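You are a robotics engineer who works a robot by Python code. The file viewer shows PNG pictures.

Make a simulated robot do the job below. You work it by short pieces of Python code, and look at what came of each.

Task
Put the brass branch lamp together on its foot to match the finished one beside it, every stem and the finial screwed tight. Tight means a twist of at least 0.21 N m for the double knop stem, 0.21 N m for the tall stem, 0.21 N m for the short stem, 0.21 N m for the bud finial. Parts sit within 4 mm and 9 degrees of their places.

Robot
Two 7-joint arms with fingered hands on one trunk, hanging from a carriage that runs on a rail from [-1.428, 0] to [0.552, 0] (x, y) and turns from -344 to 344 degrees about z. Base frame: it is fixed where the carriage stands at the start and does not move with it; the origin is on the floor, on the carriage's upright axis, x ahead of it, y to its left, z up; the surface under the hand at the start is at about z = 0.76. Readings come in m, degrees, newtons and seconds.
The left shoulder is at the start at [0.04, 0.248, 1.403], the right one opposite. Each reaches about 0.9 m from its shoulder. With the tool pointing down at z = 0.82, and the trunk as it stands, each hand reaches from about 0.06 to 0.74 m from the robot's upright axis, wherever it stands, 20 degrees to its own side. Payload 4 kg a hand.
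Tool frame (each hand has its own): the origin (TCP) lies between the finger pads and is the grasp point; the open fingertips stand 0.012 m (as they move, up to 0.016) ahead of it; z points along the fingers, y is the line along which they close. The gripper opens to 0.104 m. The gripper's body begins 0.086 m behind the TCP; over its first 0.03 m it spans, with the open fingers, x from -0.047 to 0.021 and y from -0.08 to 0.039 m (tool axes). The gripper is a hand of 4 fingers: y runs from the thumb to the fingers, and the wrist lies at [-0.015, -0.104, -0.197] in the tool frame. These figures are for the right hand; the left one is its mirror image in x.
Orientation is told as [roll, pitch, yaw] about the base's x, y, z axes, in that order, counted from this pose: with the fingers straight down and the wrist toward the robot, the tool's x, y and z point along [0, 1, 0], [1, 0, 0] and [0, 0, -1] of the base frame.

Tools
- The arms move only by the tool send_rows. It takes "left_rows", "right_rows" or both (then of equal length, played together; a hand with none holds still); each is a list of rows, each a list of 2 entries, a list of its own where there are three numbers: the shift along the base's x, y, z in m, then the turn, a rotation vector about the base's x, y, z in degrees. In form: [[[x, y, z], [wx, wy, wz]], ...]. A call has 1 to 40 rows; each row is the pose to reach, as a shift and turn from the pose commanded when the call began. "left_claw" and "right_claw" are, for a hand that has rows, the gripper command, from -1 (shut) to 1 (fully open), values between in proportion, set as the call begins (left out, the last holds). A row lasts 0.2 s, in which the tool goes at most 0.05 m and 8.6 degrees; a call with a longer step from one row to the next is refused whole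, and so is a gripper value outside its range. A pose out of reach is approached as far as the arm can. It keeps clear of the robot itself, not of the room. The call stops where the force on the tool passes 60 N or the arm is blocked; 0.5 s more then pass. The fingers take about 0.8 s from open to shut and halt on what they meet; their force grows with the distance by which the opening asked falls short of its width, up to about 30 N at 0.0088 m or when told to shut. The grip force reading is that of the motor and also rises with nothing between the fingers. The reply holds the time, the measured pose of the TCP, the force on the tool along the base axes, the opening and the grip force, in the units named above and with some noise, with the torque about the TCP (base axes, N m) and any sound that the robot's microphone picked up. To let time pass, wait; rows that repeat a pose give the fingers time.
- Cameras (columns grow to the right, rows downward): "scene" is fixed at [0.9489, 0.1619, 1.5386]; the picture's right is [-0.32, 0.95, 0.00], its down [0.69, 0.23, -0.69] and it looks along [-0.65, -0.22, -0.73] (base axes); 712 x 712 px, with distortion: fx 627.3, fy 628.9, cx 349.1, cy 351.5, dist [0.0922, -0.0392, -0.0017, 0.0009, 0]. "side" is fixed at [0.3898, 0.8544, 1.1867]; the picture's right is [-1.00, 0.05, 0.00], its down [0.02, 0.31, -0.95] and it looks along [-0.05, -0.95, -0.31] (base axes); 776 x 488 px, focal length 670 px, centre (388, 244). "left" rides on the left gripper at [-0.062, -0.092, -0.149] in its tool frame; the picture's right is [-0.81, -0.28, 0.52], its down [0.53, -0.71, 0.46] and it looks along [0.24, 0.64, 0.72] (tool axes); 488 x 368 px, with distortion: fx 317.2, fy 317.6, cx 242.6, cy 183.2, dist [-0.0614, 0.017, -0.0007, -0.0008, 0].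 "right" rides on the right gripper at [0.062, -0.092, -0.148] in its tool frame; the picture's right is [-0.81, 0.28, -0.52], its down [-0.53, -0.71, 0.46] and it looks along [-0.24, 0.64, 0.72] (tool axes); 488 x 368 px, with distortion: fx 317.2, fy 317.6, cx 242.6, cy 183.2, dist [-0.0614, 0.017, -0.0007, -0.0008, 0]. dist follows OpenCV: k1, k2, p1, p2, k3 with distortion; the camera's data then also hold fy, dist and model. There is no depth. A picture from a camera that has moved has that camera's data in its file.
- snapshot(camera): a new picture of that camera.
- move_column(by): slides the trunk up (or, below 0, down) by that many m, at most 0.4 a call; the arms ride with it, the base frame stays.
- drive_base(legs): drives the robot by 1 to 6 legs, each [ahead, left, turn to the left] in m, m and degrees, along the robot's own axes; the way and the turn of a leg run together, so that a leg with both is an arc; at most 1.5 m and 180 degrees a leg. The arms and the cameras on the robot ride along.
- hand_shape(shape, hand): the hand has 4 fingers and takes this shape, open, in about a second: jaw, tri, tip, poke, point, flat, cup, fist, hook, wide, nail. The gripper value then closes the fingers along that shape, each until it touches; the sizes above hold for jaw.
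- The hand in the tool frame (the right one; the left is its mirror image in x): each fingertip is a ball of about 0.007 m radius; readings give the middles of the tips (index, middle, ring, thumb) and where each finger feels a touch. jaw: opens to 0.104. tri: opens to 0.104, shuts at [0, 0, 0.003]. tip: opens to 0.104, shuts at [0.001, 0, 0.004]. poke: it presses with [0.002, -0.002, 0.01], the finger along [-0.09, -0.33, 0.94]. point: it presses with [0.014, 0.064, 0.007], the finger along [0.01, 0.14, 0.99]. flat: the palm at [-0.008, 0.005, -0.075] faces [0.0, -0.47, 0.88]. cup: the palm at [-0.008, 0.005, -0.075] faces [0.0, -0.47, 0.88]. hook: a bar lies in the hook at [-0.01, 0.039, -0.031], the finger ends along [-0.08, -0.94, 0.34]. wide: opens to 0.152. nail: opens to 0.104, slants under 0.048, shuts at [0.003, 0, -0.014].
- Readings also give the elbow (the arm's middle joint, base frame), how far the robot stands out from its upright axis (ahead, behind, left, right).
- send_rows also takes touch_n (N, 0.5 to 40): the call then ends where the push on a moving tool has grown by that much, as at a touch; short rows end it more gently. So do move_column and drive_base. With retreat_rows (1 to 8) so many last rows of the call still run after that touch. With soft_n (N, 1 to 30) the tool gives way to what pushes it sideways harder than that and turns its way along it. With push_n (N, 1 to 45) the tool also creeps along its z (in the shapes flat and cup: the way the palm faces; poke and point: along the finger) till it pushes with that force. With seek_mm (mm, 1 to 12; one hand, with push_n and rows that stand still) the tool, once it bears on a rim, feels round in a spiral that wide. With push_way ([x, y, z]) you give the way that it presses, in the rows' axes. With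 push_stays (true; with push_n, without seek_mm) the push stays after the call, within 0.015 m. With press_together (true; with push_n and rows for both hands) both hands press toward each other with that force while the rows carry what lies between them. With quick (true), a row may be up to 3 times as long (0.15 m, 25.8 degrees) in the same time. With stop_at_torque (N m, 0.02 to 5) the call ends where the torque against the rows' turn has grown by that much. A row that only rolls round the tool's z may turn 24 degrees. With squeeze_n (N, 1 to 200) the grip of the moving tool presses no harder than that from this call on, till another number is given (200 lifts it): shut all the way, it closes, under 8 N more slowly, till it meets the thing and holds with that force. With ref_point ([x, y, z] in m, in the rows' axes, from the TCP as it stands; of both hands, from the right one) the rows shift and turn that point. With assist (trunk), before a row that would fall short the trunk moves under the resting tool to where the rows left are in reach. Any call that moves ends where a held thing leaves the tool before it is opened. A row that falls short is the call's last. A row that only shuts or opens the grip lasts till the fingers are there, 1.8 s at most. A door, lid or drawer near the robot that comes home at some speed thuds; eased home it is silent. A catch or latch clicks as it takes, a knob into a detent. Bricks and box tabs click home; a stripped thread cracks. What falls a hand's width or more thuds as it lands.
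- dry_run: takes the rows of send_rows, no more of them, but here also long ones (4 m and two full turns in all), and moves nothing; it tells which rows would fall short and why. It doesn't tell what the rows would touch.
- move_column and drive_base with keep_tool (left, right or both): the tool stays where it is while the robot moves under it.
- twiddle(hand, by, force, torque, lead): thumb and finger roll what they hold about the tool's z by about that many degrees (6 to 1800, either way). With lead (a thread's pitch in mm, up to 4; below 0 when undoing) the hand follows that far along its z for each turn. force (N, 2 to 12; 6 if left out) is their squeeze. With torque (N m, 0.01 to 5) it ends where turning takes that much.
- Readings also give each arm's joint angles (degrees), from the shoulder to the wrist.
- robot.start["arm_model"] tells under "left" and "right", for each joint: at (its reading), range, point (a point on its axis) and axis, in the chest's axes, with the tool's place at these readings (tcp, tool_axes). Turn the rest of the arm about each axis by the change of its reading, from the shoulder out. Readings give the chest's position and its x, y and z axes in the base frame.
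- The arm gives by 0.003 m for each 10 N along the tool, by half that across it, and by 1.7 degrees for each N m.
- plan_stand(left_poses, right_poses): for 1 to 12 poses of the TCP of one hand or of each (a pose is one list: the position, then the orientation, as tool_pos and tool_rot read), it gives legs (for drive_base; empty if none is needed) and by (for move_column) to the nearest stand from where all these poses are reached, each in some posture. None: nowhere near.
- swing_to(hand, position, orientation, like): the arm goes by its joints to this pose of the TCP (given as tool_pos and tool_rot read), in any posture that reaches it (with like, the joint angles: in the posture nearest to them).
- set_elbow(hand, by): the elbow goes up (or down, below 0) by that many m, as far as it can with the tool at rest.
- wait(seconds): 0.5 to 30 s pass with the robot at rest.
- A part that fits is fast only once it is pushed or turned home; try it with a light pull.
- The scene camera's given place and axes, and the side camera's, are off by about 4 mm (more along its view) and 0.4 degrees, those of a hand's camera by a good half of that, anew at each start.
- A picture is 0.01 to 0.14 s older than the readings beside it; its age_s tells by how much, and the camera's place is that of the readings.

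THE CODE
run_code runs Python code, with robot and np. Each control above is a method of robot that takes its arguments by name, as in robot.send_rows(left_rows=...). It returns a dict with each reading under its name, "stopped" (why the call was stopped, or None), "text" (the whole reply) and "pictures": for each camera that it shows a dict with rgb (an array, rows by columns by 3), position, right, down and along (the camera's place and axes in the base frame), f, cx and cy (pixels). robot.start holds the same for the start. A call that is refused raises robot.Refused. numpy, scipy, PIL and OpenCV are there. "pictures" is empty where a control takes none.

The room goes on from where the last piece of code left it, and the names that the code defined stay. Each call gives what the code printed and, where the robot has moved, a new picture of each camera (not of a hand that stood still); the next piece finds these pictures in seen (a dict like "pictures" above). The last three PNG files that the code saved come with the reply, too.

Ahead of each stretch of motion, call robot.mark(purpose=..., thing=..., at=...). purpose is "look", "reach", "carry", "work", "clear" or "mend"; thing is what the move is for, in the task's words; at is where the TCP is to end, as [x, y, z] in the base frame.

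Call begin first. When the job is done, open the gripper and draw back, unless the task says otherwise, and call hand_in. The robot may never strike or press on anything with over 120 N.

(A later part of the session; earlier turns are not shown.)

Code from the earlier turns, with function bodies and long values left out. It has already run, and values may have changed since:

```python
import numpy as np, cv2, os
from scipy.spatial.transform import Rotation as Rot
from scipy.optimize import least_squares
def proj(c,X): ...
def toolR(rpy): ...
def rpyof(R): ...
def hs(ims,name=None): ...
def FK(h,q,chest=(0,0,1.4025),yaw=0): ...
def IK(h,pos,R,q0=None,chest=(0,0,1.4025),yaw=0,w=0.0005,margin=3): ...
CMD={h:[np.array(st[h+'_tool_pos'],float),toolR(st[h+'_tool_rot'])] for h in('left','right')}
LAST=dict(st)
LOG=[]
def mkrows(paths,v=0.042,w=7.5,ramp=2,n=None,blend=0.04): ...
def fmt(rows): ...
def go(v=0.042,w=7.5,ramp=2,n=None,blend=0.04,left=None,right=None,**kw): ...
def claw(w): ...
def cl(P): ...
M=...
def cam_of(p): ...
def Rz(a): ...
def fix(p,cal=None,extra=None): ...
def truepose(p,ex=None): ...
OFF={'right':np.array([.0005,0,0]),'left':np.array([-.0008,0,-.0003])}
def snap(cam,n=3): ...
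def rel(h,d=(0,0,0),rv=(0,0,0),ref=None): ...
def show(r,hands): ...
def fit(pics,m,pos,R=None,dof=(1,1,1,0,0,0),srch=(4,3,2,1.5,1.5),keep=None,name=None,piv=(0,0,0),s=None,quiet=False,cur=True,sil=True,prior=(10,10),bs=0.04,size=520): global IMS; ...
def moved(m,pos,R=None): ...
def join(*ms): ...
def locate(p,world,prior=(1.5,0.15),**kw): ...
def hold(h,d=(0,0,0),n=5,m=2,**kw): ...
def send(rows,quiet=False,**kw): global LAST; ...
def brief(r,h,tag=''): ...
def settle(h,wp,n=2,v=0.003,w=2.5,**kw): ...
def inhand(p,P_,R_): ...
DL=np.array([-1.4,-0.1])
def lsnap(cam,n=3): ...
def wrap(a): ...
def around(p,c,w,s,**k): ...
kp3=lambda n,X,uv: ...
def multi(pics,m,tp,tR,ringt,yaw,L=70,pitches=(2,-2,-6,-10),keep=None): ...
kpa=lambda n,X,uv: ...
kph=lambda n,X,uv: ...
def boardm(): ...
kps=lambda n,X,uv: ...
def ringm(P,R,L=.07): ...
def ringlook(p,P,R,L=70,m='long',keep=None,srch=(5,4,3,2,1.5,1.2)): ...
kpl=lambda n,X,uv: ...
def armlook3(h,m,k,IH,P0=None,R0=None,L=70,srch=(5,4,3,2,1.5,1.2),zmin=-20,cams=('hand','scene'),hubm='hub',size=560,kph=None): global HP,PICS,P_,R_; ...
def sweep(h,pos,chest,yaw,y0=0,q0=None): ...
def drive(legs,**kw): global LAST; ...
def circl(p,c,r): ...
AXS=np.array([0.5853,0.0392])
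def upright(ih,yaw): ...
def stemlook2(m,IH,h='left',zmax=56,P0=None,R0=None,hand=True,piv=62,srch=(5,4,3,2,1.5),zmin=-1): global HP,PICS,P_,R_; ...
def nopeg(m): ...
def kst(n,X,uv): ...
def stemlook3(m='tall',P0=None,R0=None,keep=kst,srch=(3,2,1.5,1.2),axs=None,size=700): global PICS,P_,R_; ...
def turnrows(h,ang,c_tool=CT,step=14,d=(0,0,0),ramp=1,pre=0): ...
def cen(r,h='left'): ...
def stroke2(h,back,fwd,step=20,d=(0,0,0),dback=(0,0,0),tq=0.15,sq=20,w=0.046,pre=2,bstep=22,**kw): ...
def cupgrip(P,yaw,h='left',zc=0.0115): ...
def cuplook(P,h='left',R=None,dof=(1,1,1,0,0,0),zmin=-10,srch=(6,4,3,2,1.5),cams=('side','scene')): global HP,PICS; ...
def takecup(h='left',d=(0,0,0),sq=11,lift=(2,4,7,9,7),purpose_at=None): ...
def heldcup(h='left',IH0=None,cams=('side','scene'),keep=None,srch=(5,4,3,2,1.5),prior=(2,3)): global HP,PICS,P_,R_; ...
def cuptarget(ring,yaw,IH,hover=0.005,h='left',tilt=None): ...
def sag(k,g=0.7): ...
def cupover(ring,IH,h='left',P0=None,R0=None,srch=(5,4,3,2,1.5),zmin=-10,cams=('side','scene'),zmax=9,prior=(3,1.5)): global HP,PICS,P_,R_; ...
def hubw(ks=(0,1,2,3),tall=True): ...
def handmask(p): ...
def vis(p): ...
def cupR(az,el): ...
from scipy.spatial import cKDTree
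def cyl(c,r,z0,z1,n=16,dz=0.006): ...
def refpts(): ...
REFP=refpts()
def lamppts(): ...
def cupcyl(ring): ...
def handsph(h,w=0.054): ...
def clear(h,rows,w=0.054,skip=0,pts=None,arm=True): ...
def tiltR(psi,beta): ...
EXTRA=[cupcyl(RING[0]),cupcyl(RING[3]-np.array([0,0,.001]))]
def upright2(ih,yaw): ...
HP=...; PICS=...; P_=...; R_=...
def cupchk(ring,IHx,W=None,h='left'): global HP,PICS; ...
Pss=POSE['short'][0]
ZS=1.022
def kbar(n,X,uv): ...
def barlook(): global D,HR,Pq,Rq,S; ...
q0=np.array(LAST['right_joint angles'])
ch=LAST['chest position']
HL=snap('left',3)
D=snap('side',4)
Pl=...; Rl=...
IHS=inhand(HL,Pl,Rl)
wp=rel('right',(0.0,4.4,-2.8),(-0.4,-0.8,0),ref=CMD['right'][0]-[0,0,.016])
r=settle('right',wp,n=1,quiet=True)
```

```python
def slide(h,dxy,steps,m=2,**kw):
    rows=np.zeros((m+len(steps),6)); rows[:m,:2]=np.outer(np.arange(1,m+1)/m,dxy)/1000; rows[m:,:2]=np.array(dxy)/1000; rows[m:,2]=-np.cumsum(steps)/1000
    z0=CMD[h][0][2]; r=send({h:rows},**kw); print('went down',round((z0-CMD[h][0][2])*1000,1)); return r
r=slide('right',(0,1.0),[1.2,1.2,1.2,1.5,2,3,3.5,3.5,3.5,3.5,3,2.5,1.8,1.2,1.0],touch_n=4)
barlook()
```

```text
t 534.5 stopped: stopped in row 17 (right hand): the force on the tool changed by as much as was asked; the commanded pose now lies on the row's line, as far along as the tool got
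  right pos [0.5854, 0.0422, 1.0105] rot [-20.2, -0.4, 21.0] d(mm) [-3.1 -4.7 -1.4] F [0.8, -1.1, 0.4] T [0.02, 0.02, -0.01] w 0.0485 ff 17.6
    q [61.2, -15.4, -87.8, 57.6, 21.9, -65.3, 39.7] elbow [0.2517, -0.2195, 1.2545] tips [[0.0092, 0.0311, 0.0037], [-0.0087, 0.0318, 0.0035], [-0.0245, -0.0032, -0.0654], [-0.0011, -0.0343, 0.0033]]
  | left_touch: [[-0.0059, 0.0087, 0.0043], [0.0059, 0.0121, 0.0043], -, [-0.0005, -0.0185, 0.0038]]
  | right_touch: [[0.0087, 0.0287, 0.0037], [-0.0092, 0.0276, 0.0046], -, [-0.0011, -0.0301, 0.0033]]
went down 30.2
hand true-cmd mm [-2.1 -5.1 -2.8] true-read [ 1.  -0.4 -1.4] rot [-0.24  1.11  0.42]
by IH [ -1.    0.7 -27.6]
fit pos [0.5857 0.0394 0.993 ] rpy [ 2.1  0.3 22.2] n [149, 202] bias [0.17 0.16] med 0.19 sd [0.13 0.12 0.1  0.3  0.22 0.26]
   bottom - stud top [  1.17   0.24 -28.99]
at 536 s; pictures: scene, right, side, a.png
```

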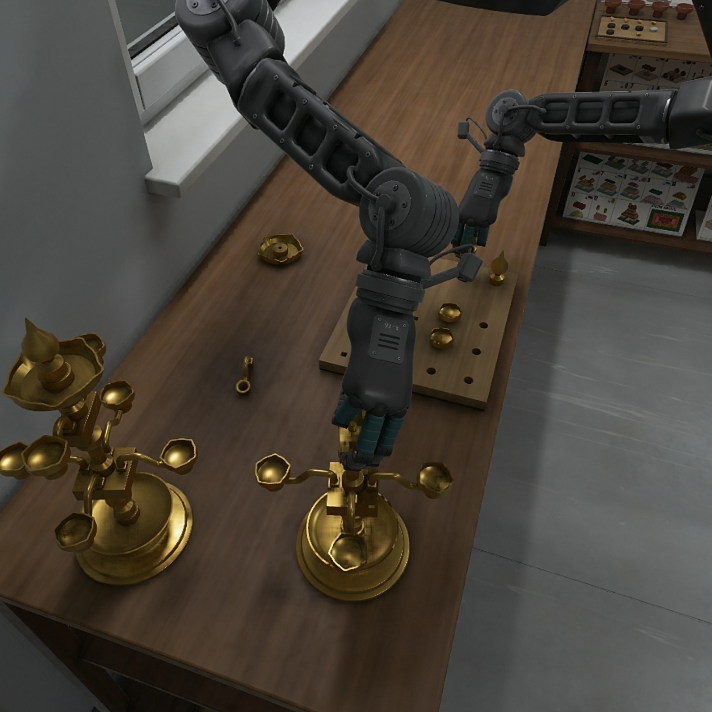

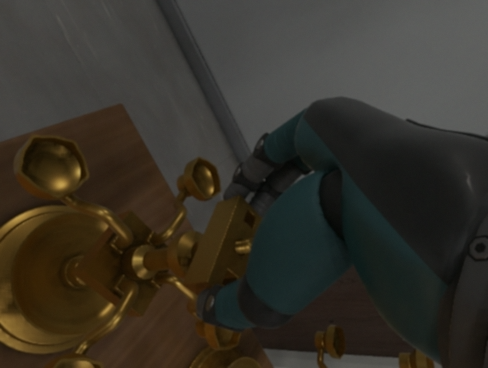

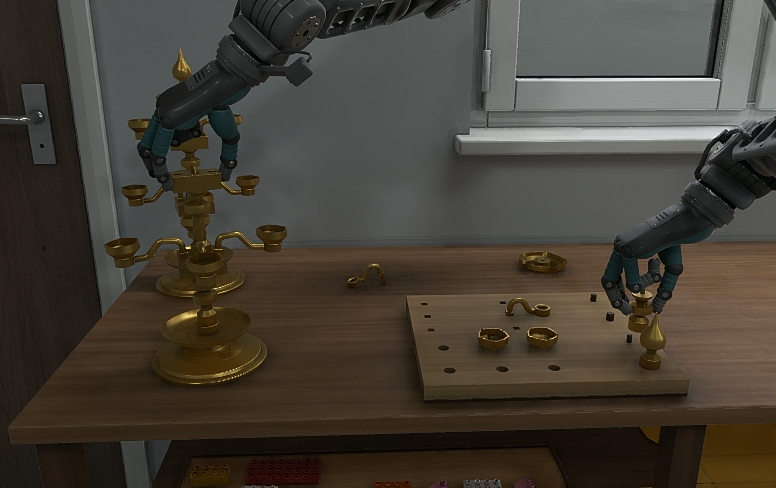

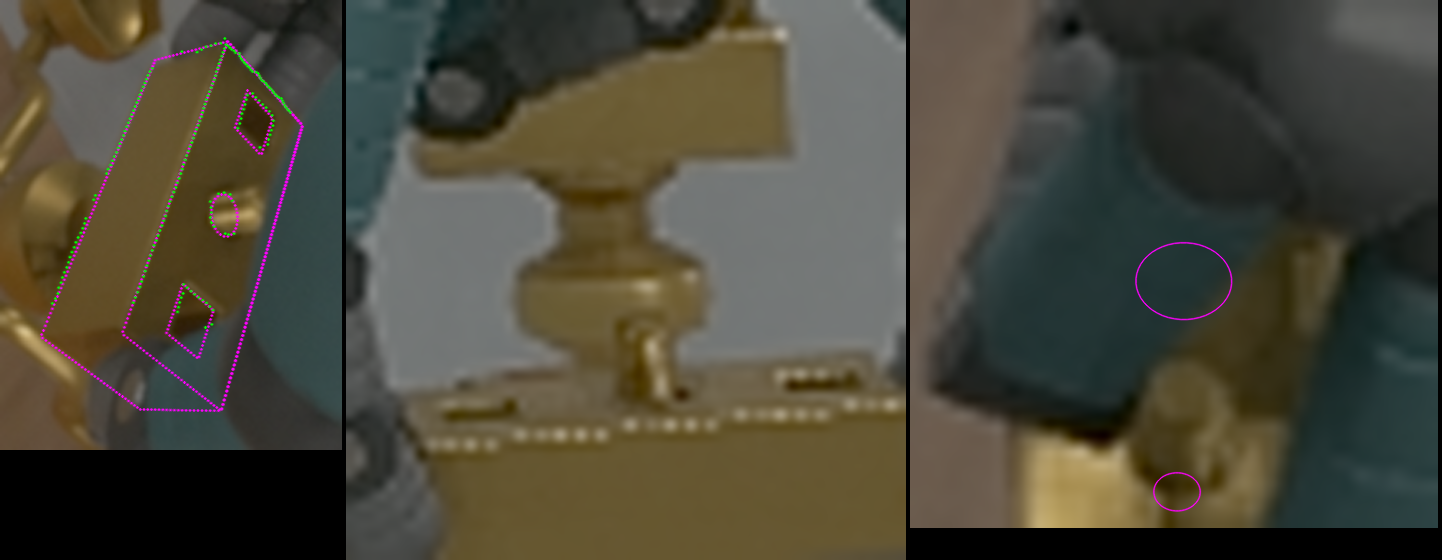

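```python
PB,RB=np.r_[AXS,0.9920],Rz(21)
EXTRA.append(np.vstack([np.array([[x,y,z] for x in np.linspace(-.029,.029,9) for y in(-.013,0,.013) for z in(0,.009,.018)])@RB.T+PB]))
for q in M['bowl']['prims']: print('bowl',sorted(set(zip((q[:,2]*1000).round(1),(np.linalg.norm(q[:,:2],axis=1)*1000).round(0)))))
for q in M['boss']['prims']: print('boss',sorted(set(zip((q[:,2]*1000).round(1),(np.linalg.norm(q[:,:2],axis=1)*1000).round(0)))))
ch=LAST['chest position']; HD=LAST['robot x, y, heading'][2]
PW=np.array([0.0496,-0.2907,0.7628])
q0=np.array([-14.7, 26.6, -29.9, 98.2, -20.9, -47.0, 37.3])
for psi in(-120,-90,-70,-50,-30,0):
    for z in(0.78,0.86):
        q,e,er,J=IK('right',np.r_[PW[:2],z],toolR((0,0,psi)),q0=q0,chest=ch,yaw=HD); print(psi,z,q.round(),round(e,4),'elbow',J[3].round(3),'wrist',J[5].round(3))
S=snap('scene',6); D=snap('side',6)
hs([around(S,PW,32,9,gain=1.5),around(D,PW+[0,0,.005],32,9,gain=1.5)],'a.png');
```

```text
bowl [(np.float64(0.0), np.float64(30.0)), (np.float64(5.0), np.float64(38.0))]
bowl [(np.float64(5.0), np.float64(38.0)), (np.float64(13.0), np.float64(39.0))]
boss [(np.float64(2.0), np.float64(15.0)), (np.float64(12.0), np.float64(15.0))]
-120 0.78 [-44. -10.  -8. 108. -50. -80. 118.] 0.0 elbow [-0.211 -0.13   1.152] wrist [ 0.089 -0.193  0.977]
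-120 0.86 [-51. -13. -10. 124. -52. -85. 110.] 0.0 elbow [-0.231 -0.107  1.18 ] wrist [ 0.089 -0.193  1.057]
-90 0.78 [-51.   2. -14. 111. -52. -66. 106.] 0.0 elbow [-0.26  -0.179  1.172] wrist [ 0.035 -0.186  0.977]
-90 0.86 [-59.  -0. -14. 127. -52. -71.  98.] 0.0 elbow [-0.284 -0.161  1.206] wrist [ 0.035 -0.186  1.057]
-70 0.78 [-54.   8. -15. 112. -53. -55.  98.] 0.0 elbow [-0.282 -0.211  1.189] wrist [-0.    -0.198  0.977]
-70 0.86 [-63.   7. -14. 129. -51. -58.  89.] 0.0 elbow [-0.309 -0.195  1.228] wrist [-0.    -0.198  1.057]
-50 0.78 [-58.   9. -10. 113. -52. -38.  82.] 0.0 elbow [-0.297 -0.215  1.206] wrist [-0.029 -0.22   0.977]
-50 0.86 [-63.  27. -18. 129. -47. -55.  89.] 0.0 elbow [-0.317 -0.307  1.242] wrist [-0.029 -0.22   1.057]
-30 0.78 [-61.   9.  -4. 113. -36. -21.  53.] 0.0 elbow [-0.304 -0.212  1.217] wrist [-0.048 -0.251  0.977]
-30 0.86 [-63.  43. -20. 130. -45. -47.  87.] 0.0 elbow [-0.298 -0.39   1.265] wrist [-0.048 -0.252  1.057]
0 0.78 [-57.  35. -13. 112. -25. -15.  43.] 0.0 elbow [-0.294 -0.359  1.232] wrist [-0.055 -0.306  0.977]
0 0.86 [-63.  60. -19. 129. -42. -31.  78.] 0.0 elbow [-0.255 -0.469  1.298] wrist [-0.055 -0.306  1.057]
at 541 s; pictures: a.png
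```

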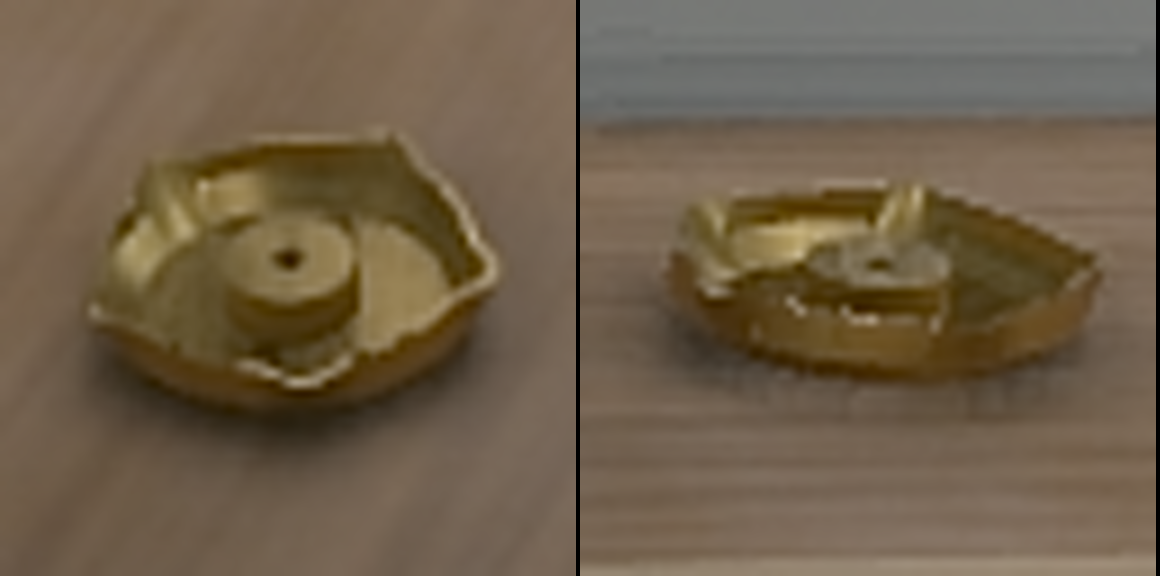

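```python
OFF['left']=np.array([-0.007,0.002,-0.004]); OFF['right']=np.array([-0.002,-0.004,-0.003])
pR0=CMD['right'][0].copy(); pL0=CMD['left'][0].copy()
pR=[(pR0+[0,0,0.04],None,0.02),(np.array([0.50,-0.05,1.06]),tiltR(16,-13),0.06),(np.array([0.34,-0.21,0.98]),tiltR(-15,-3),0.08),(np.array([0.19,-0.28,0.89]),(0,0,-48))]
Rt=upright2(IHS,45); pt=np.r_[AXS[0]-0.0005,AXS[1],ZS+0.005]-Rt@IHS[0]-OFF['left']; print(pt,rpyof(Rt))
pL=[(pL0+[0.012,0.0,0.03],None,0.03),(np.array([0.16,0.08,0.895]),(0,0,-5),0.08),(np.array([0.36,0.12,0.96]),(0,0,10),0.08),(pt+[-0.09,0.035,0.022],(0,0,36),0.07),(pt+[0,0,0.018],Rt,0.012),(pt,Rt)]
rows=mkrows({'left':pL,'right':pR},0.042,7.5,2)
t=robot.dry_run(left_rows=fmt(rows['left']),right_rows=fmt(rows['right']))['text']; print(len(rows['left']),[l for l in t.split('\n') if 'fingertips' not in l])
print(np.c_[pL0+rows['left'][:,:3],pR0+rows['right'][:,:3]].round(3))
o=clear('left',rows['left'],w=0.02); o=clear('right',rows['right'],w=0.078)
def spheres(h,r_,w=0.05):
    p=CMD[h][0]+r_[:3]; R=Rot.from_rotvec(np.radians(r_[3:])).as_matrix()@CMD[h][1]; S_=handsph(h,w); return S_[:,:3]@R.T+p,S_[:,3]
def mutual(rows):
    out=[]
    for a,b in zip(rows['left'],rows['right']):
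        A,ra=spheres('left',a); B,rb=spheres('right',b); out.append((np.linalg.norm(A[:,None]-B[None],axis=2)-ra[:,None]-rb[None]).min()*1000)
    print('hands apart',np.round(out).astype(int))
mutual(rows)
```

```text
[0.5945 0.0373 1.066 ] [ 2.2777 -0.5633 44.9888]
18 ['every row is in reach']
[[ 0.033  0.065  0.856  0.588  0.047  1.024]
 [ 0.053  0.067  0.874  0.585  0.043  1.047]
 [ 0.093  0.072  0.883  0.561  0.017  1.054]
 [ 0.134  0.077  0.891  0.536 -0.01   1.057]
 [ 0.173  0.083  0.901  0.511 -0.037  1.056]
 [ 0.213  0.091  0.912  0.486 -0.064  1.05 ]
 [ 0.252  0.098  0.925  0.461 -0.089  1.041]
 [ 0.29   0.106  0.937  0.437 -0.113  1.028]
 [ 0.329  0.111  0.953  0.412 -0.138  1.016]
 [ 0.365  0.111  0.972  0.387 -0.162  1.004]
 [ 0.399  0.106  0.996  0.362 -0.185  0.99 ]
 [ 0.43   0.097  1.022  0.335 -0.206  0.976]
 [ 0.46   0.087  1.049  0.307 -0.224  0.96 ]
 [ 0.493  0.076  1.071  0.278 -0.239  0.943]
 [ 0.53   0.062  1.085  0.249 -0.253  0.925]
 [ 0.569  0.047  1.085  0.219 -0.266  0.908]
 [ 0.593  0.038  1.08   0.2   -0.275  0.896]
 [ 0.595  0.037  1.066  0.19  -0.28   0.89 ]]
lamp [405 385 347 307 269 232 198 168 143 127 110 106  89  72  63  46  41  28] 
  by [18 18  4  4  4  4  4  4  4  4  0  4  0  0  0  0 19 19] 
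 ref 156.0 wall 346.0 q [  22.   -4.  -16.   98.  -37. -109.   62.]
lamp [  6  22  16  30  44  72  97 126 146 172 201 230 259 290 318 332 342 347] 
  by [19  0  0  0  0  1  4  4  0  0  0  4  4  4 38 38 38 38] 
 ref 131.0 wall -114.0 q [ 20.  56. -88. 128. -11. -90. 117.]
hands apart [395 376 324 274 227 186 155 121  79  60  74 113 168 224 274 322 353 356]
at 545 s; pictures: scene, side
```

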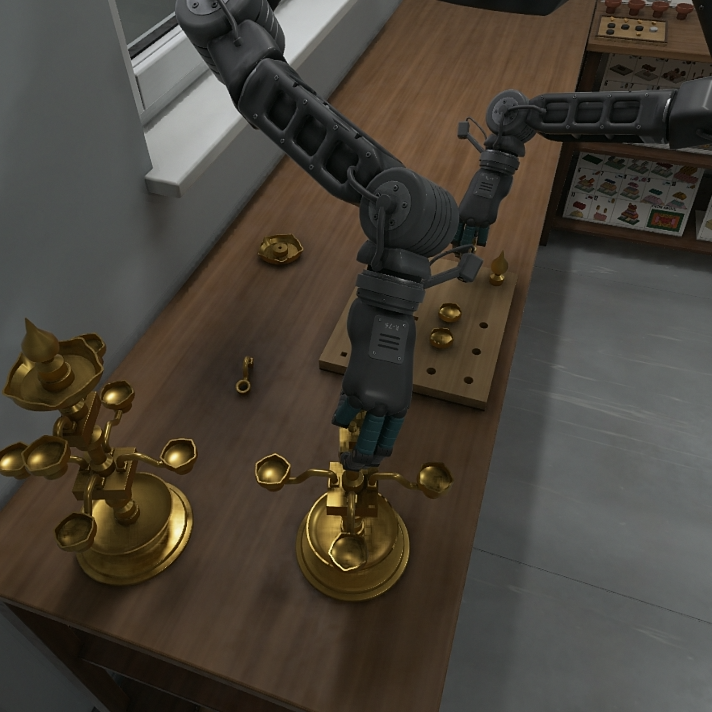

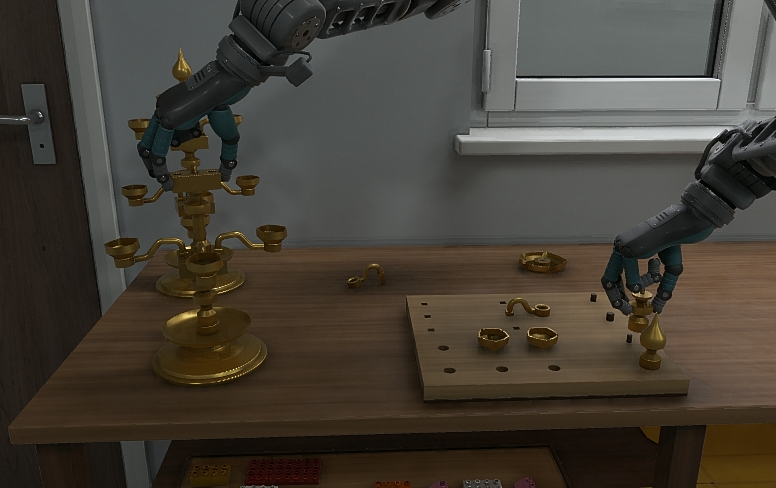

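```python
qa=np.array(LAST['right_joint angles'])
p1=pR0+[-0.03,-0.03,0.052]
qa1,e,er,J=IK('right',p1,CMD['right'][1],q0=qa,chest=ch,yaw=HD); print(qa1.round(),J[3].round(3))
tgt=np.array([0.19,-0.28,0.89]); Rg=toolR((0,0,-48))
def swingsim(h,qa,qb,n=11,w=0.078):
    T1=cKDTree(lamppts()); T2=cKDTree(REFP); S_=handsph(h,w)
    for t in np.linspace(0,1,n):
        p,R,J=FK(h,qa*(1-t)+qb*t,ch,HD); C=S_[:,:3]@R.T+p
        print(round(t,1),'tcp',p.round(3),rpyof(R).round(),'elbow',J[3].round(3),'lamp',round((T1.query(C)[0]-S_[:,3]).min()*1000),'ref',round((T2.query(C)[0]-S_[:,3]).min()*1000))
for q0_ in([-30,10,-20,120,-30,-70,70],):
    qb,e,er,J=IK('right',tgt,Rg,q0=q0_,chest=ch,yaw=HD); print(qb.round(),e,er); swingsim('right',qa1,qb)
```

```text
[ 64.  -7. -86.  75.  23. -76.  41.] [ 0.257 -0.27   1.265]
[-39.  18. -23. 129. -35. -69.  67.] 9.066768482974094e-08 2.3100830348726164e-05
0.0 tcp [0.558 0.017 1.064] [-21.  -1.  21.] elbow [ 0.257 -0.27   1.265] lamp 27 ref 197
0.1 tcp [0.527 0.034 1.037] [-12.  -2.  18.] elbow [ 0.229 -0.276  1.216] lamp 6 ref 198
0.2 tcp [0.5   0.038 1.016] [-3. -2. 13.] elbow [ 0.192 -0.279  1.173] lamp -2 ref 197
0.3 tcp [0.476 0.03  0.998] [ 4. -2.  7.] elbow [ 0.148 -0.281  1.136] lamp 14 ref 189
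0.4 tcp [0.453 0.008 0.978] [10. -1. -1.] elbow [ 0.098 -0.282  1.107] lamp 30 ref 165
0.5 tcp [ 0.427 -0.025  0.956] [13.  1. -9.] elbow [ 0.043 -0.281  1.087] lamp 24 ref 145
0.6 tcp [ 0.394 -0.068  0.933] [ 14.   3. -18.] elbow [-0.014 -0.279  1.078] lamp 76 ref 149
0.7 tcp [ 0.353 -0.117  0.911] [ 13.   4. -27.] elbow [-0.073 -0.278  1.079] lamp 147 ref 165
0.8 tcp [ 0.304 -0.171  0.894] [ 10.   4. -35.] elbow [-0.13  -0.277  1.09 ] lamp 227 ref 186
0.9 tcp [ 0.248 -0.226  0.886] [  5.   3. -42.] elbow [-0.184 -0.277  1.111] lamp 293 ref 235
1.0 tcp [ 0.19 -0.28  0.89] [ -0.   0. -48.] elbow [-0.233 -0.279  1.142] lamp 344 ref 300
at 545 s; pictures: none, as the robot has not moved
```

```python
pR=[(pR0+[0,0,0.042],None,0.02),(np.array([0.51,-0.04,1.055]),tiltR(17,-16),0.06),(np.array([0.44,-0.115,1.02]),tiltR(8,-12))]
rows=mkrows({'right':pR},0.042,7.5,2)['right']; q=qa.copy()
for r_ in rows:
    q,e,er,J=IK('right',pR0+r_[:3],Rot.from_rotvec(np.radians(r_[3:])).as_matrix()@CMD['right'][1],q0=q,chest=ch,yaw=HD); print(q.round(),J[3].round(3))
o=clear('right',rows,w=0.078)
swingsim('right',q,qb)
```

```text
[ 62. -17. -88.  57.  22. -67.  39.] [ 0.254 -0.213  1.262]
[ 64. -15. -86.  61.  23. -70.  39.] [ 0.259 -0.224  1.269]
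[ 63.  -7. -85.  73.  23. -74.  42.] [ 0.255 -0.266  1.261]
[ 62.  -0. -85.  83.  23. -77.  44.] [ 0.246 -0.304  1.252]
[ 60.   6. -85.  92.  23. -79.  47.] [ 0.233 -0.338  1.243]
[ 59.  12. -85.  99.  22. -81.  50.] [ 0.215 -0.368  1.235]
[ 56.  17. -85. 105.  20. -82.  54.] [ 0.196 -0.394  1.227]
[ 55.  21. -85. 108.  19. -82.  56.] [ 0.181 -0.41   1.222]
[ 54.  23. -85. 110.  18. -82.  57.] [ 0.173 -0.418  1.22 ]
lamp [  6  23  16  27  40  66  88 107 117] 
  by [19  0  0  0  0  1  4  4  4] 
 ref 135.0 wall -26.0 q [ 54.  24. -85. 110.  18. -82.  57.]
0.0 tcp [ 0.44  -0.115  1.02 ] [-12.   0.   8.] elbow [ 0.173 -0.418  1.22 ] lamp 114 ref 139
0.1 tcp [ 0.426 -0.091  1.013] [-5. -2.  6.] elbow [ 0.145 -0.407  1.183] lamp 100 ref 153
0.2 tcp [ 0.414 -0.078  1.007] [ 1. -3.  2.] elbow [ 0.112 -0.394  1.152] lamp 93 ref 164
0.3 tcp [ 0.403 -0.075  1.   ] [ 6. -3. -3.] elbow [ 0.075 -0.381  1.126] lamp 93 ref 169
0.4 tcp [ 0.39  -0.083  0.991] [10. -3. -9.] elbow [ 0.033 -0.366  1.106] lamp 102 ref 171
0.5 tcp [ 0.375 -0.101  0.977] [ 13.  -2. -16.] elbow [-0.011 -0.351  1.093] lamp 121 ref 171
0.6 tcp [ 0.355 -0.127  0.96 ] [ 14.  -1. -23.] elbow [-0.056 -0.336  1.088] lamp 153 ref 169
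0.7 tcp [ 0.327 -0.16   0.941] [ 13.   0. -30.] elbow [-0.103 -0.321  1.09 ] lamp 199 ref 175
0.8 tcp [ 0.29  -0.197  0.921] [ 10.   1. -37.] elbow [-0.148 -0.306  1.1  ] lamp 256 ref 197
0.9 tcp [ 0.244 -0.238  0.903] [  6.   1. -43.] elbow [-0.192 -0.292  1.117] lamp 309 ref 240
1.0 tcp [ 0.19 -0.28  0.89] [ -0.   0. -48.] elbow [-0.233 -0.279  1.142] lamp 344 ref 300
at 545 s; pictures: none, as the robot has not moved
```

```python
pR1=[(pR0+[0,0,0.042],None,0.02),(np.array([0.515,-0.04,1.05]),tiltR(17,-13))]
rows1=mkrows({'right':pR1},0.042,7.5,2)['right']; q=qa.copy()
def follow(h,rows,q,p0,R0,show=True):
    E=[]
    for r_ in rows:
        q,e,er,J=IK(h,p0+r_[:3],Rot.from_rotvec(np.radians(r_[3:])).as_matrix()@R0,q0=q,chest=ch,yaw=HD); E.append(J[3])
        if show: print(q.round(),J[3].round(3),round(e,4))
    return q,np.array(E)
q,E=follow('right',rows1,q,pR0,CMD['right'][1])
p,R,J=FK('right',q,ch,HD)
for dz in(-0.06,-0.09,-0.11):
    def f(x):
        a,b,K=FK('right',x,ch,HD); return np.r_[(a-p)*10,Rot.from_matrix(b@R.T).as_rotvec()*2,(K[3][2]-J[3][2]-dz)*5]
    s=least_squares(f,q); print(dz,s.x.round(),FK('right',s.x,ch,HD)[2][3].round(3))
    sv=[CMD['right'][0].copy(),CMD['right'][1].copy()]; CMD['right']=[p,R]
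    rows2=mkrows({'right':[(np.array([0.36,-0.18,0.96]),tiltR(-15,-3),0.08),(np.array([0.19,-0.28,0.89]),(0,0,-48))]})['right']; CMD['right']=sv
    q2,E=follow('right',rows2,s.x,p,R,show=False); print(q2.round(),E[::2].round(3))
```

```text
[ 62. -17. -88.  57.  22. -67.  39.] [ 0.254 -0.213  1.262] 0.0
[ 64. -15. -86.  61.  23. -70.  39.] [ 0.259 -0.225  1.269] 0.0
[ 63.  -7. -85.  73.  24. -73.  42.] [ 0.254 -0.269  1.259] 0.0
[ 61.   1. -84.  83.  24. -75.  44.] [ 0.244 -0.309  1.249] 0.0
[ 60.   5. -83.  89.  25. -76.  45.] [ 0.234 -0.335  1.243] 0.0
[ 60.   8. -83.  92.  25. -76.  46.] [ 0.228 -0.347  1.241] 0.0
-0.06 [ 45.   4. -68.  92.  13. -81.  33.] [ 0.193 -0.315  1.181]
[ -5.  51. -61. 129. -19. -87. 103.] [[ 0.185 -0.323  1.175]
 [ 0.141 -0.356  1.151]
 [ 0.081 -0.393  1.134]
 [ 0.017 -0.423  1.131]
 [-0.042 -0.444  1.141]
 [-0.094 -0.462  1.161]
 [-0.116 -0.47   1.175]]
-0.09 [ 37.  -0. -59.  92.   5. -82.  24.] [ 0.168 -0.284  1.151]
[-22.  42. -43. 129. -26. -82.  90.] [[ 0.159 -0.29   1.145]
 [ 0.11  -0.32   1.12 ]
 [ 0.045 -0.351  1.103]
 [-0.023 -0.376  1.102]
 [-0.089 -0.395  1.115]
 [-0.147 -0.41   1.139]
 [-0.171 -0.416  1.155]]
-0.11 [ 29.  -6. -52.  92.  -3. -82.  15.] [ 0.144 -0.248  1.131]
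[-34.  28. -29. 129. -32. -74.  76.] [[ 0.134 -0.254  1.125]
 [ 0.082 -0.277  1.1  ]
 [ 0.015 -0.302  1.084]
 [-0.057 -0.32   1.084]
 [-0.127 -0.331  1.099]
 [-0.189 -0.337  1.126]
 [-0.216 -0.338  1.143]]
at 545 s; pictures: none, as the robot has not moved
```

```python
robot.mark(purpose='clear',thing='bar hub',at=[0.525,-0.025,1.055])
r=send({'right':np.array([[0,0,0,0,0,0],[0,0,0.002,0,0,0.]])},right_claw=claw(0.074),quiet=True); brief(r,'right'); print(r.get('right_touch'))
if r['right_width']>0.066 and r.get('right_touch') is None:
    r=go(right=[(pR0+[0,0,0.044],None,0.02),(np.array([0.525,-0.025,1.055]),tiltR(17,-14))])
    r=robot.set_elbow(hand='right',by=-0.115); LAST={**LAST,**r}; LOG.append(r); show(r,['right'])
    S=snap('scene',5); D=lsnap('side',6)
    Pq,Rq=fit([D,S],'bar',PB,RB,dof=(1,1,1,1,1,1),piv=(0,0,9),srch=(4,3,2,1.5,1.2),size=560,prior=(2,3),name='a.png')
```

```text
t 546.5 pos [0.586, 0.0427, 1.0121] yaw 21.0 F [-0.2, 0.7, -0.2] T [0.0, -0.03, -0.03] w 0.0765 ff 0.0  []
None
t 548.2 stopped: None
  right pos [0.522, -0.0269, 1.0542] rot [-12.9, 0.1, 17.1] d(mm) [-3.  -1.9 -0.8] F [-0.1, 0.2, -0.3] T [0.0, -0.03, -0.04] w 0.0766 ff 0.0
    q [63.8, 5.5, -86.2, 89.6, 28.1, -75.1, 48.6] elbow [0.2419, -0.3355, 1.2578] tips [[0.0087, 0.0448, 0.0039], [-0.0092, 0.044, 0.0037], [-0.0254, -0.0064, -0.0566], [-0.0009, -0.0449, 0.0029]]
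  | left_touch: [[-0.0054, 0.0101, 0.0037], [0.0061, 0.012, 0.0042], -, [-0.0002, -0.018, 0.0029]]
t 549.8 stopped: None
  right pos [0.5224, -0.0274, 1.0542] rot [-12.9, 0.1, 17.1] d(mm) [-2.6 -2.4 -0.8] F [-0.2, 0.1, -0.5] T [0.03, 0.03, -0.01] w 0.0766 ff 0.1
    q [33.3, -5.7, -54.6, 89.4, 0.1, -82.5, 18.8] elbow [0.1614, -0.2512, 1.1426] tips [[0.0087, 0.0448, 0.0039], [-0.0092, 0.044, 0.0037], [-0.0254, -0.0064, -0.0566], [-0.0009, -0.0449, 0.0029]]
  | left_touch: [[-0.0067, 0.0093, 0.0034], [0.0061, 0.0125, 0.0041], -, [-0.0001, -0.0178, 0.0031]]
fit pos [0.5825 0.0383 0.993 ] rpy [ 2.  -0.  20.7] n [164, 243] bias [0.1  0.43] med 0.28 sd [0.13 0.11 0.09 0.44 0.28 0.26]
at 550 s; pictures: scene, right, side, a.png
```

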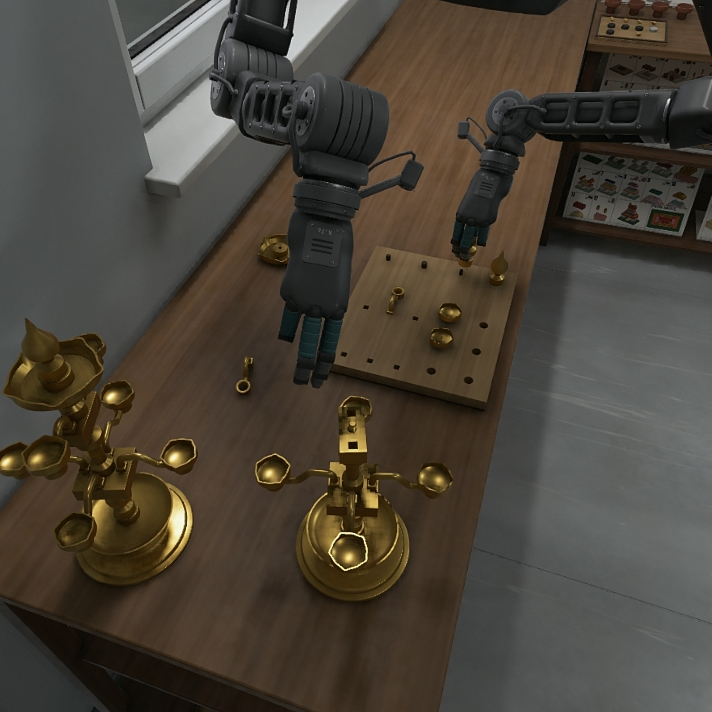

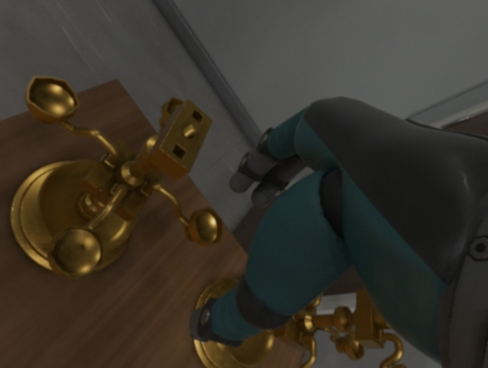

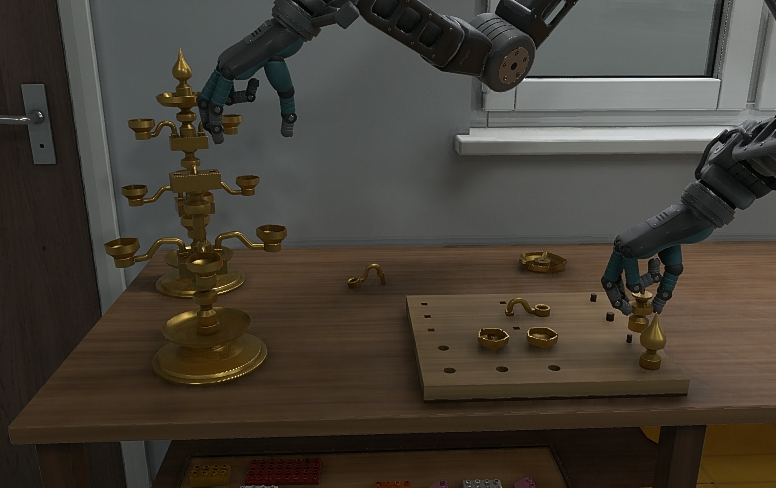

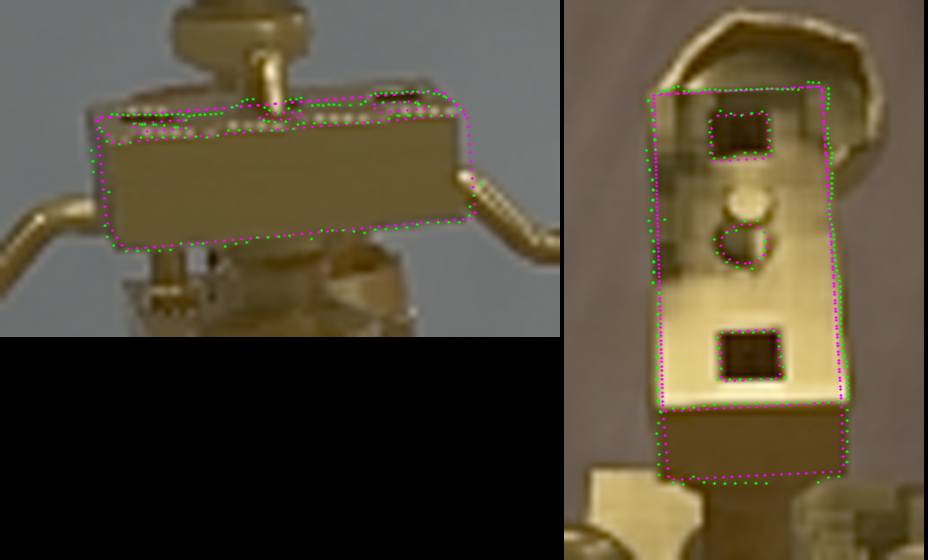

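```python
HR=snap('right',4); OFF['right']=np.array([-0.002,-0.003,-0.002])
locate(HR,hubw(tall=False),prior=(4,0.4),srch=(8,6,4,3,2,1.5),size=560,keep=vis(HR)); A=IMS[:1]
Pq,Rq=fit([HR],'bar',PB+[0,0,.001],RB,dof=(1,1,1,0,0,1),piv=(0,0,9),srch=(5,4,3,2,1.5,1.2),size=560,prior=(3,3)); A+=IMS
Pq,Rq=fit([HR,D],'bar',Pq,Rq,dof=(1,1,1,0,0,1),piv=(0,0,9),srch=(3,2,1.5,1.2),size=560,prior=(3,3))
for p in(D,S):
    Pk,Rk=fit([p],'bar',Pq,Rq,dof=(1,1,1,0,0,0),srch=(4,3,2,1.5,1.2),size=560,prior=(3,3))
    print(p['name'],'pixel offset',(proj(cam_of(p),Pk+[0,0,.009])-proj(cam_of(p),Pq+[0,0,.009])).round(2))
hs(A+IMS,'a.png'); print(DL)
```

```text
hand true-cmd mm [ 0.5 -4.7 -7.1] true-read [ 3.1 -2.3 -6.3] rot [0.29 0.37 0.79]
fit pos [0.5865 0.0372 0.99  ] rpy [ 0.   0.  21.4] n [278] bias [-0.02] med 0.15 sd [0.42 0.06 0.43 0.16]
fit pos [0.5852 0.0371 0.9912] rpy [ 0.   0.  21.5] n [279, 152] bias [-0.12 -0.33] med 0.21 sd [0.13 0.06 0.11 0.16]
fit pos [0.5847 0.0364 0.9925] rpy [ 0.   0.  21.5] n [170] bias [-0.08] med 0.27 sd [0.44 1.66 0.37]
side pixel offset [[ 0.46 -1.18]]
fit pos [0.5835 0.038  0.9943] rpy [ 0.   0.  21.5] n [245] bias [0.35] med 0.29 sd [0.85 0.29 1.23]
scene pixel offset [[ 1.3  -2.78]]
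[-1.4 -0.1]
at 550 s; pictures: a.png
```

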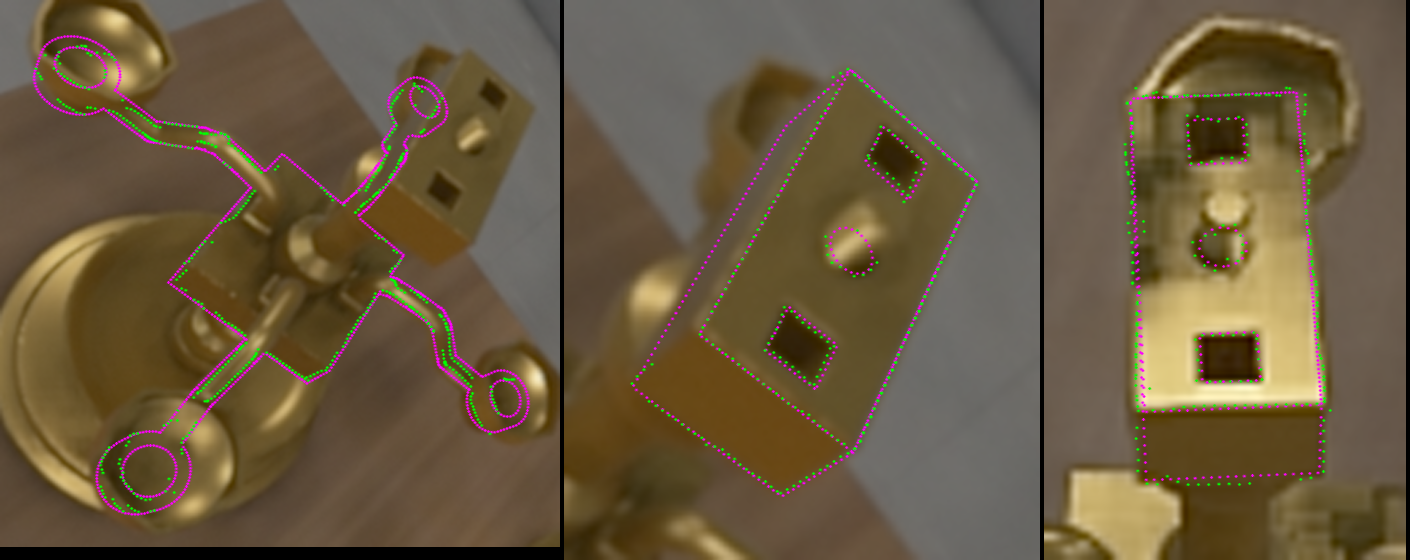

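```python
PB=np.array([0.5846,0.0385,0.9925]); RB=Rz(21); AX2=np.array([0.5848,0.0391]); ZS=1.0225
DU={'side':np.zeros(2),'scene':np.zeros(2)}
def usnap(cam,n=4):
    p=snap(cam,n); c=dict(fix(p)); c['cx']=c['cx']+DU[cam][0]; c['cy']=c['cy']+DU[cam][1]; p['cam']=c; return p
DU['side']=np.array(DL,float)+[0.3,-0.2]; DU['scene']=np.array([0,-1.5])
for it in range(2):
  for cam in('side','scene'):
    p=usnap(cam,8); Pk,Rk=fit([p],'bar',PB,RB,dof=(1,1,1,0,0,0),srch=(3,2,1.5,1.2),size=560,prior=(1,3),quiet=True)
    o=(proj(cam_of(p),Pk+[0,0,.009])-proj(cam_of(p),PB+[0,0,.009]))[0]; DU[cam]=DU[cam]+o; print(cam,o.round(2),DU[cam].round(2))
D=usnap('side',8); S=usnap('scene',8); top=np.r_[AX2,ZS]
hs([around(p,top-[0,0,.006],18,15,gain=1.4,lines=circl(p,top,.003)+circl(p,top-[0,0,.012],.003)) for p in(D,S)],'a.png')
pR0=CMD['right'][0].copy(); pL0=CMD['left'][0].copy()
pR=[(np.array([0.36,-0.18,0.96]),tiltR(-15,-3),0.08),(np.array([0.19,-0.28,0.89]),(0,0,-48))]
Rt=upright2(IHS,45); pt=np.r_[AX2,ZS+0.005]-Rt@IHS[0]-OFF['left']
pL=[(pL0+[0.012,0.0,0.03],None,0.03),(np.array([0.16,0.08,0.895]),(0,0,-5),0.08),(np.array([0.36,0.10,0.96]),(0,0,10),0.08),(pt+[-0.09,0.03,0.022],(0,0,36),0.07),(pt+[0,0,0.018],Rt,0.012),(pt,Rt)]
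rows=mkrows({'left':pL},0.042,7.5,2); rr=mkrows({'right':pR},0.042,7.5,2)['right']; rows['right']=np.vstack([rr]+[rr[-1:]]*(len(rows['left'])-len(rr)))
t=robot.dry_run(left_rows=fmt(rows['left']),right_rows=fmt(rows['right']))['text']; print(len(rows['left']),[l for l in t.split('\n') if 'fingertips' not in l])
o=clear('left',rows['left'],w=0.02); mutual(rows)
q2,E=follow('right',rr,np.array(LAST['right_joint angles']),pR0,CMD['right'][1],show=False); print(q2.round(),E.round(3))
```

```text
side [ 0.06 -0.28] [-1.04 -0.58]
scene [-0.1  -0.41] [-0.1  -1.91]
side [ 0.03 -0.19] [-1.   -0.77]
scene [-0.01 -0.02] [-0.11 -1.93]
18 ['every row is in reach']
lamp [405 385 348 308 270 232 196 163 136 118 101  99  85  69  62  47  41  28] 
  by [18 18  4  4  4  4  4  4  4  4  0  0  0  0  0  0 19 19] 
 ref 157.0 wall 346.0 q [  21.   -4.  -15.   98.  -37. -109.   62.]
hands apart [365 323 265 214 173 147 118  90  91 123 174 224 269 301 326 349 363 357]
[-30.  34. -34. 129. -30. -78.  82.] [[ 0.155 -0.255  1.139]
 [ 0.136 -0.268  1.126]
 [ 0.104 -0.285  1.11 ]
 [ 0.071 -0.301  1.099]
 [ 0.036 -0.317  1.091]
 [ 0.    -0.331  1.088]
 [-0.036 -0.342  1.089]
 [-0.073 -0.352  1.094]
 [-0.108 -0.358  1.103]
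 [-0.142 -0.364  1.115]
 [-0.172 -0.369  1.13 ]
 [-0.191 -0.371  1.141]
 [-0.2   -0.373  1.147]]
at 550 s; pictures: scene, side, a.png
```

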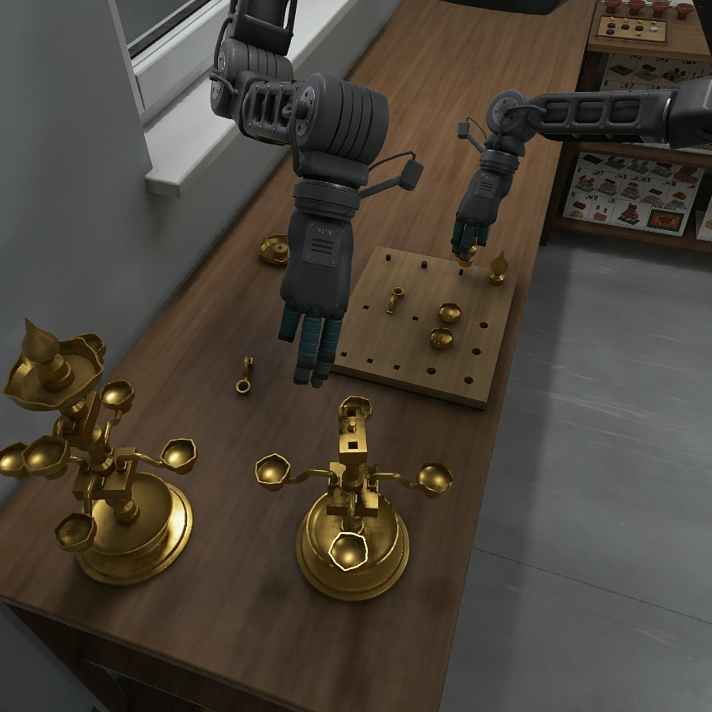

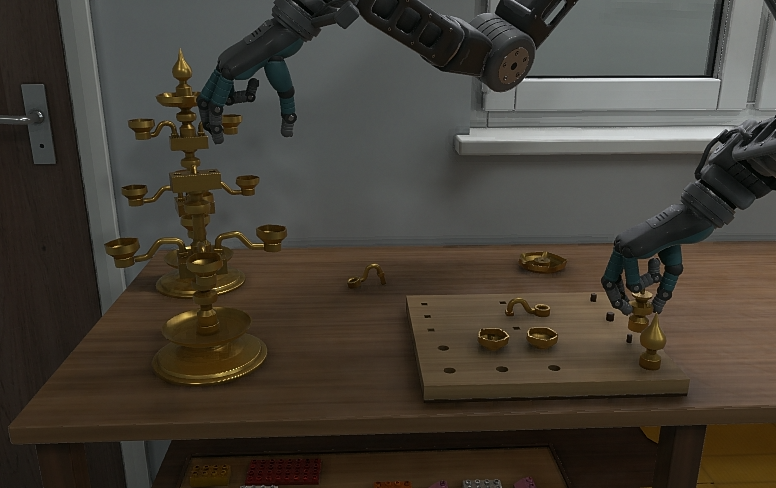

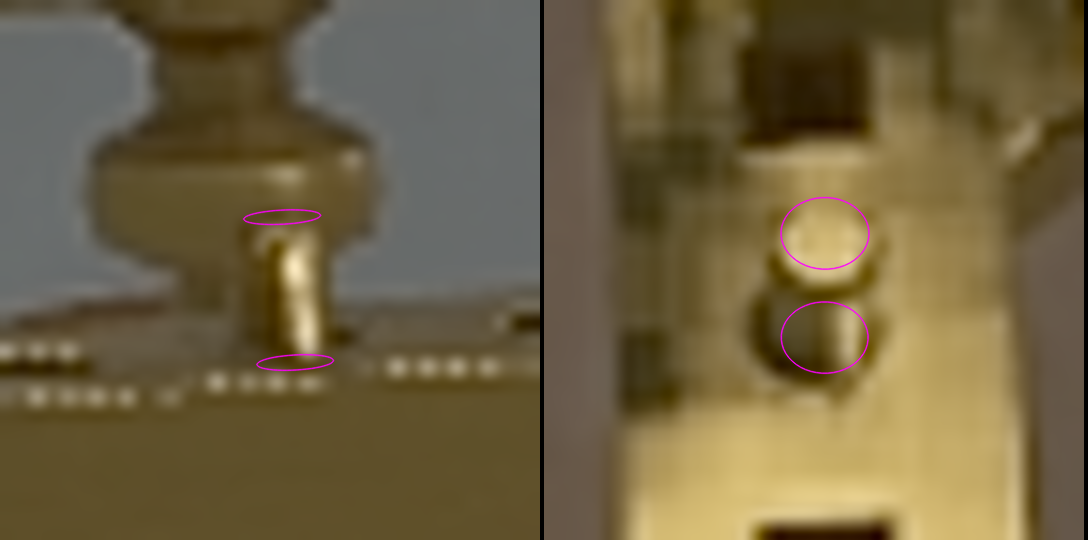

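```python
ZS=1.0213
robot.mark(purpose='carry',thing='short stem onto the stud above the bar hub',at=list(map(float,pt-[0,0,.012])))
r=send(rows)
def kshort(n,X,uv): return (X[:,2]<24)|((X[:,2]>41)&(n=='side'))
def stemlook(m,ih,keep,top,srch=(5,4,3,2,1.5,1.2),h='left',W=None,piv=31):
    global HP,D,S,P_,R_,PICS
    D=usnap('side',6); S=usnap('scene',5); HP=snap(h,3); PICS=[D,S,HP]
    locate(HP,upw() if W is None else W,prior=(3,0.3),srch=(7,5,4,3,2,1.5),size=450,keep=vis(HP)); A=IMS[:1]
    tp,tR=truepose(HP); P0=tp+tR@ih[0]; R0=tR@ih[1]; print('by IH',((P0-top)*1000).round(1),'lean',np.degrees(R0[:2,2]).round(1))
    P_,R_=fit([D,S],m,P0,R0,dof=(1,1,1,1,1,0),piv=(0,0,piv),srch=srch,prior=(2,1.5),size=480,keep=keep,quiet=True)
    print('bottom - stud top',((P_-top)*1000).round(2),'lean',np.degrees(R_[:2,2]).round(1)); hs(A+IMS+[around(D,top,20,12,gain=1.5)],'a.png')
def upw(*ms): return join(hubw(),moved(dict(prims=M['bar']['prims'],curves=M['bar']['curves'][:1]+M['bar']['curves'][2:]),PB,RB),*ms)
stemlook('short',IHS,kshort,np.r_[AX2,ZS])
```

```text
t 554.1 stopped: None
  left pos [0.5901, 0.0376, 1.064] rot [2.7, -1.2, 45.2] d(mm) [-4.4  0.4 -2.5] F [-0.3, 0.6, -1.5] T [0.01, -0.04, 0.0] w 0.0194 ff 17.0
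    q [23.5, -0.2, -19.2, 97.1, -33.3, -111.3, 65.3] elbow [0.2552, 0.1651, 1.1116] tips [[-0.0095, 0.0117, 0.0026], [0.0093, 0.0158, 0.006], [0.0255, -0.0044, -0.0653], [0.0, -0.0229, 0.0026]]
  right pos [0.1896, -0.2816, 0.8872] rot [1.1, -0.1, -47.5] d(mm) [-0.4 -1.6 -2.8] F [0.2, 0.6, -0.2] T [0.02, -0.03, 0.0] w 0.0766 ff 0.1
    q [-28.8, 37.3, -35.7, 128.8, -28.3, -77.0, 84.9] elbow [-0.1973, -0.3872, 1.1539] tips [[0.0087, 0.0448, 0.0039], [-0.0092, 0.044, 0.0037], [-0.0254, -0.0064, -0.0566], [-0.0009, -0.0449, 0.0029]]
  | left_touch: [[-0.0074, 0.008, 0.0032], [0.0069, 0.0121, 0.0036], -, [-0.0002, -0.0181, 0.0031]]
hand true-cmd mm [-5.3  1.3 -8. ] true-read [-0.9  0.9 -5.5] rot [0.82 0.18 0.53]
by IH [1.7 0.2 2.2] lean [ 0.  -1.6]
bottom - stud top [ 0.94 -2.25  1.85] lean [-0.1 -1.5]
at 554 s; pictures: scene, right, left, side, a.png
```

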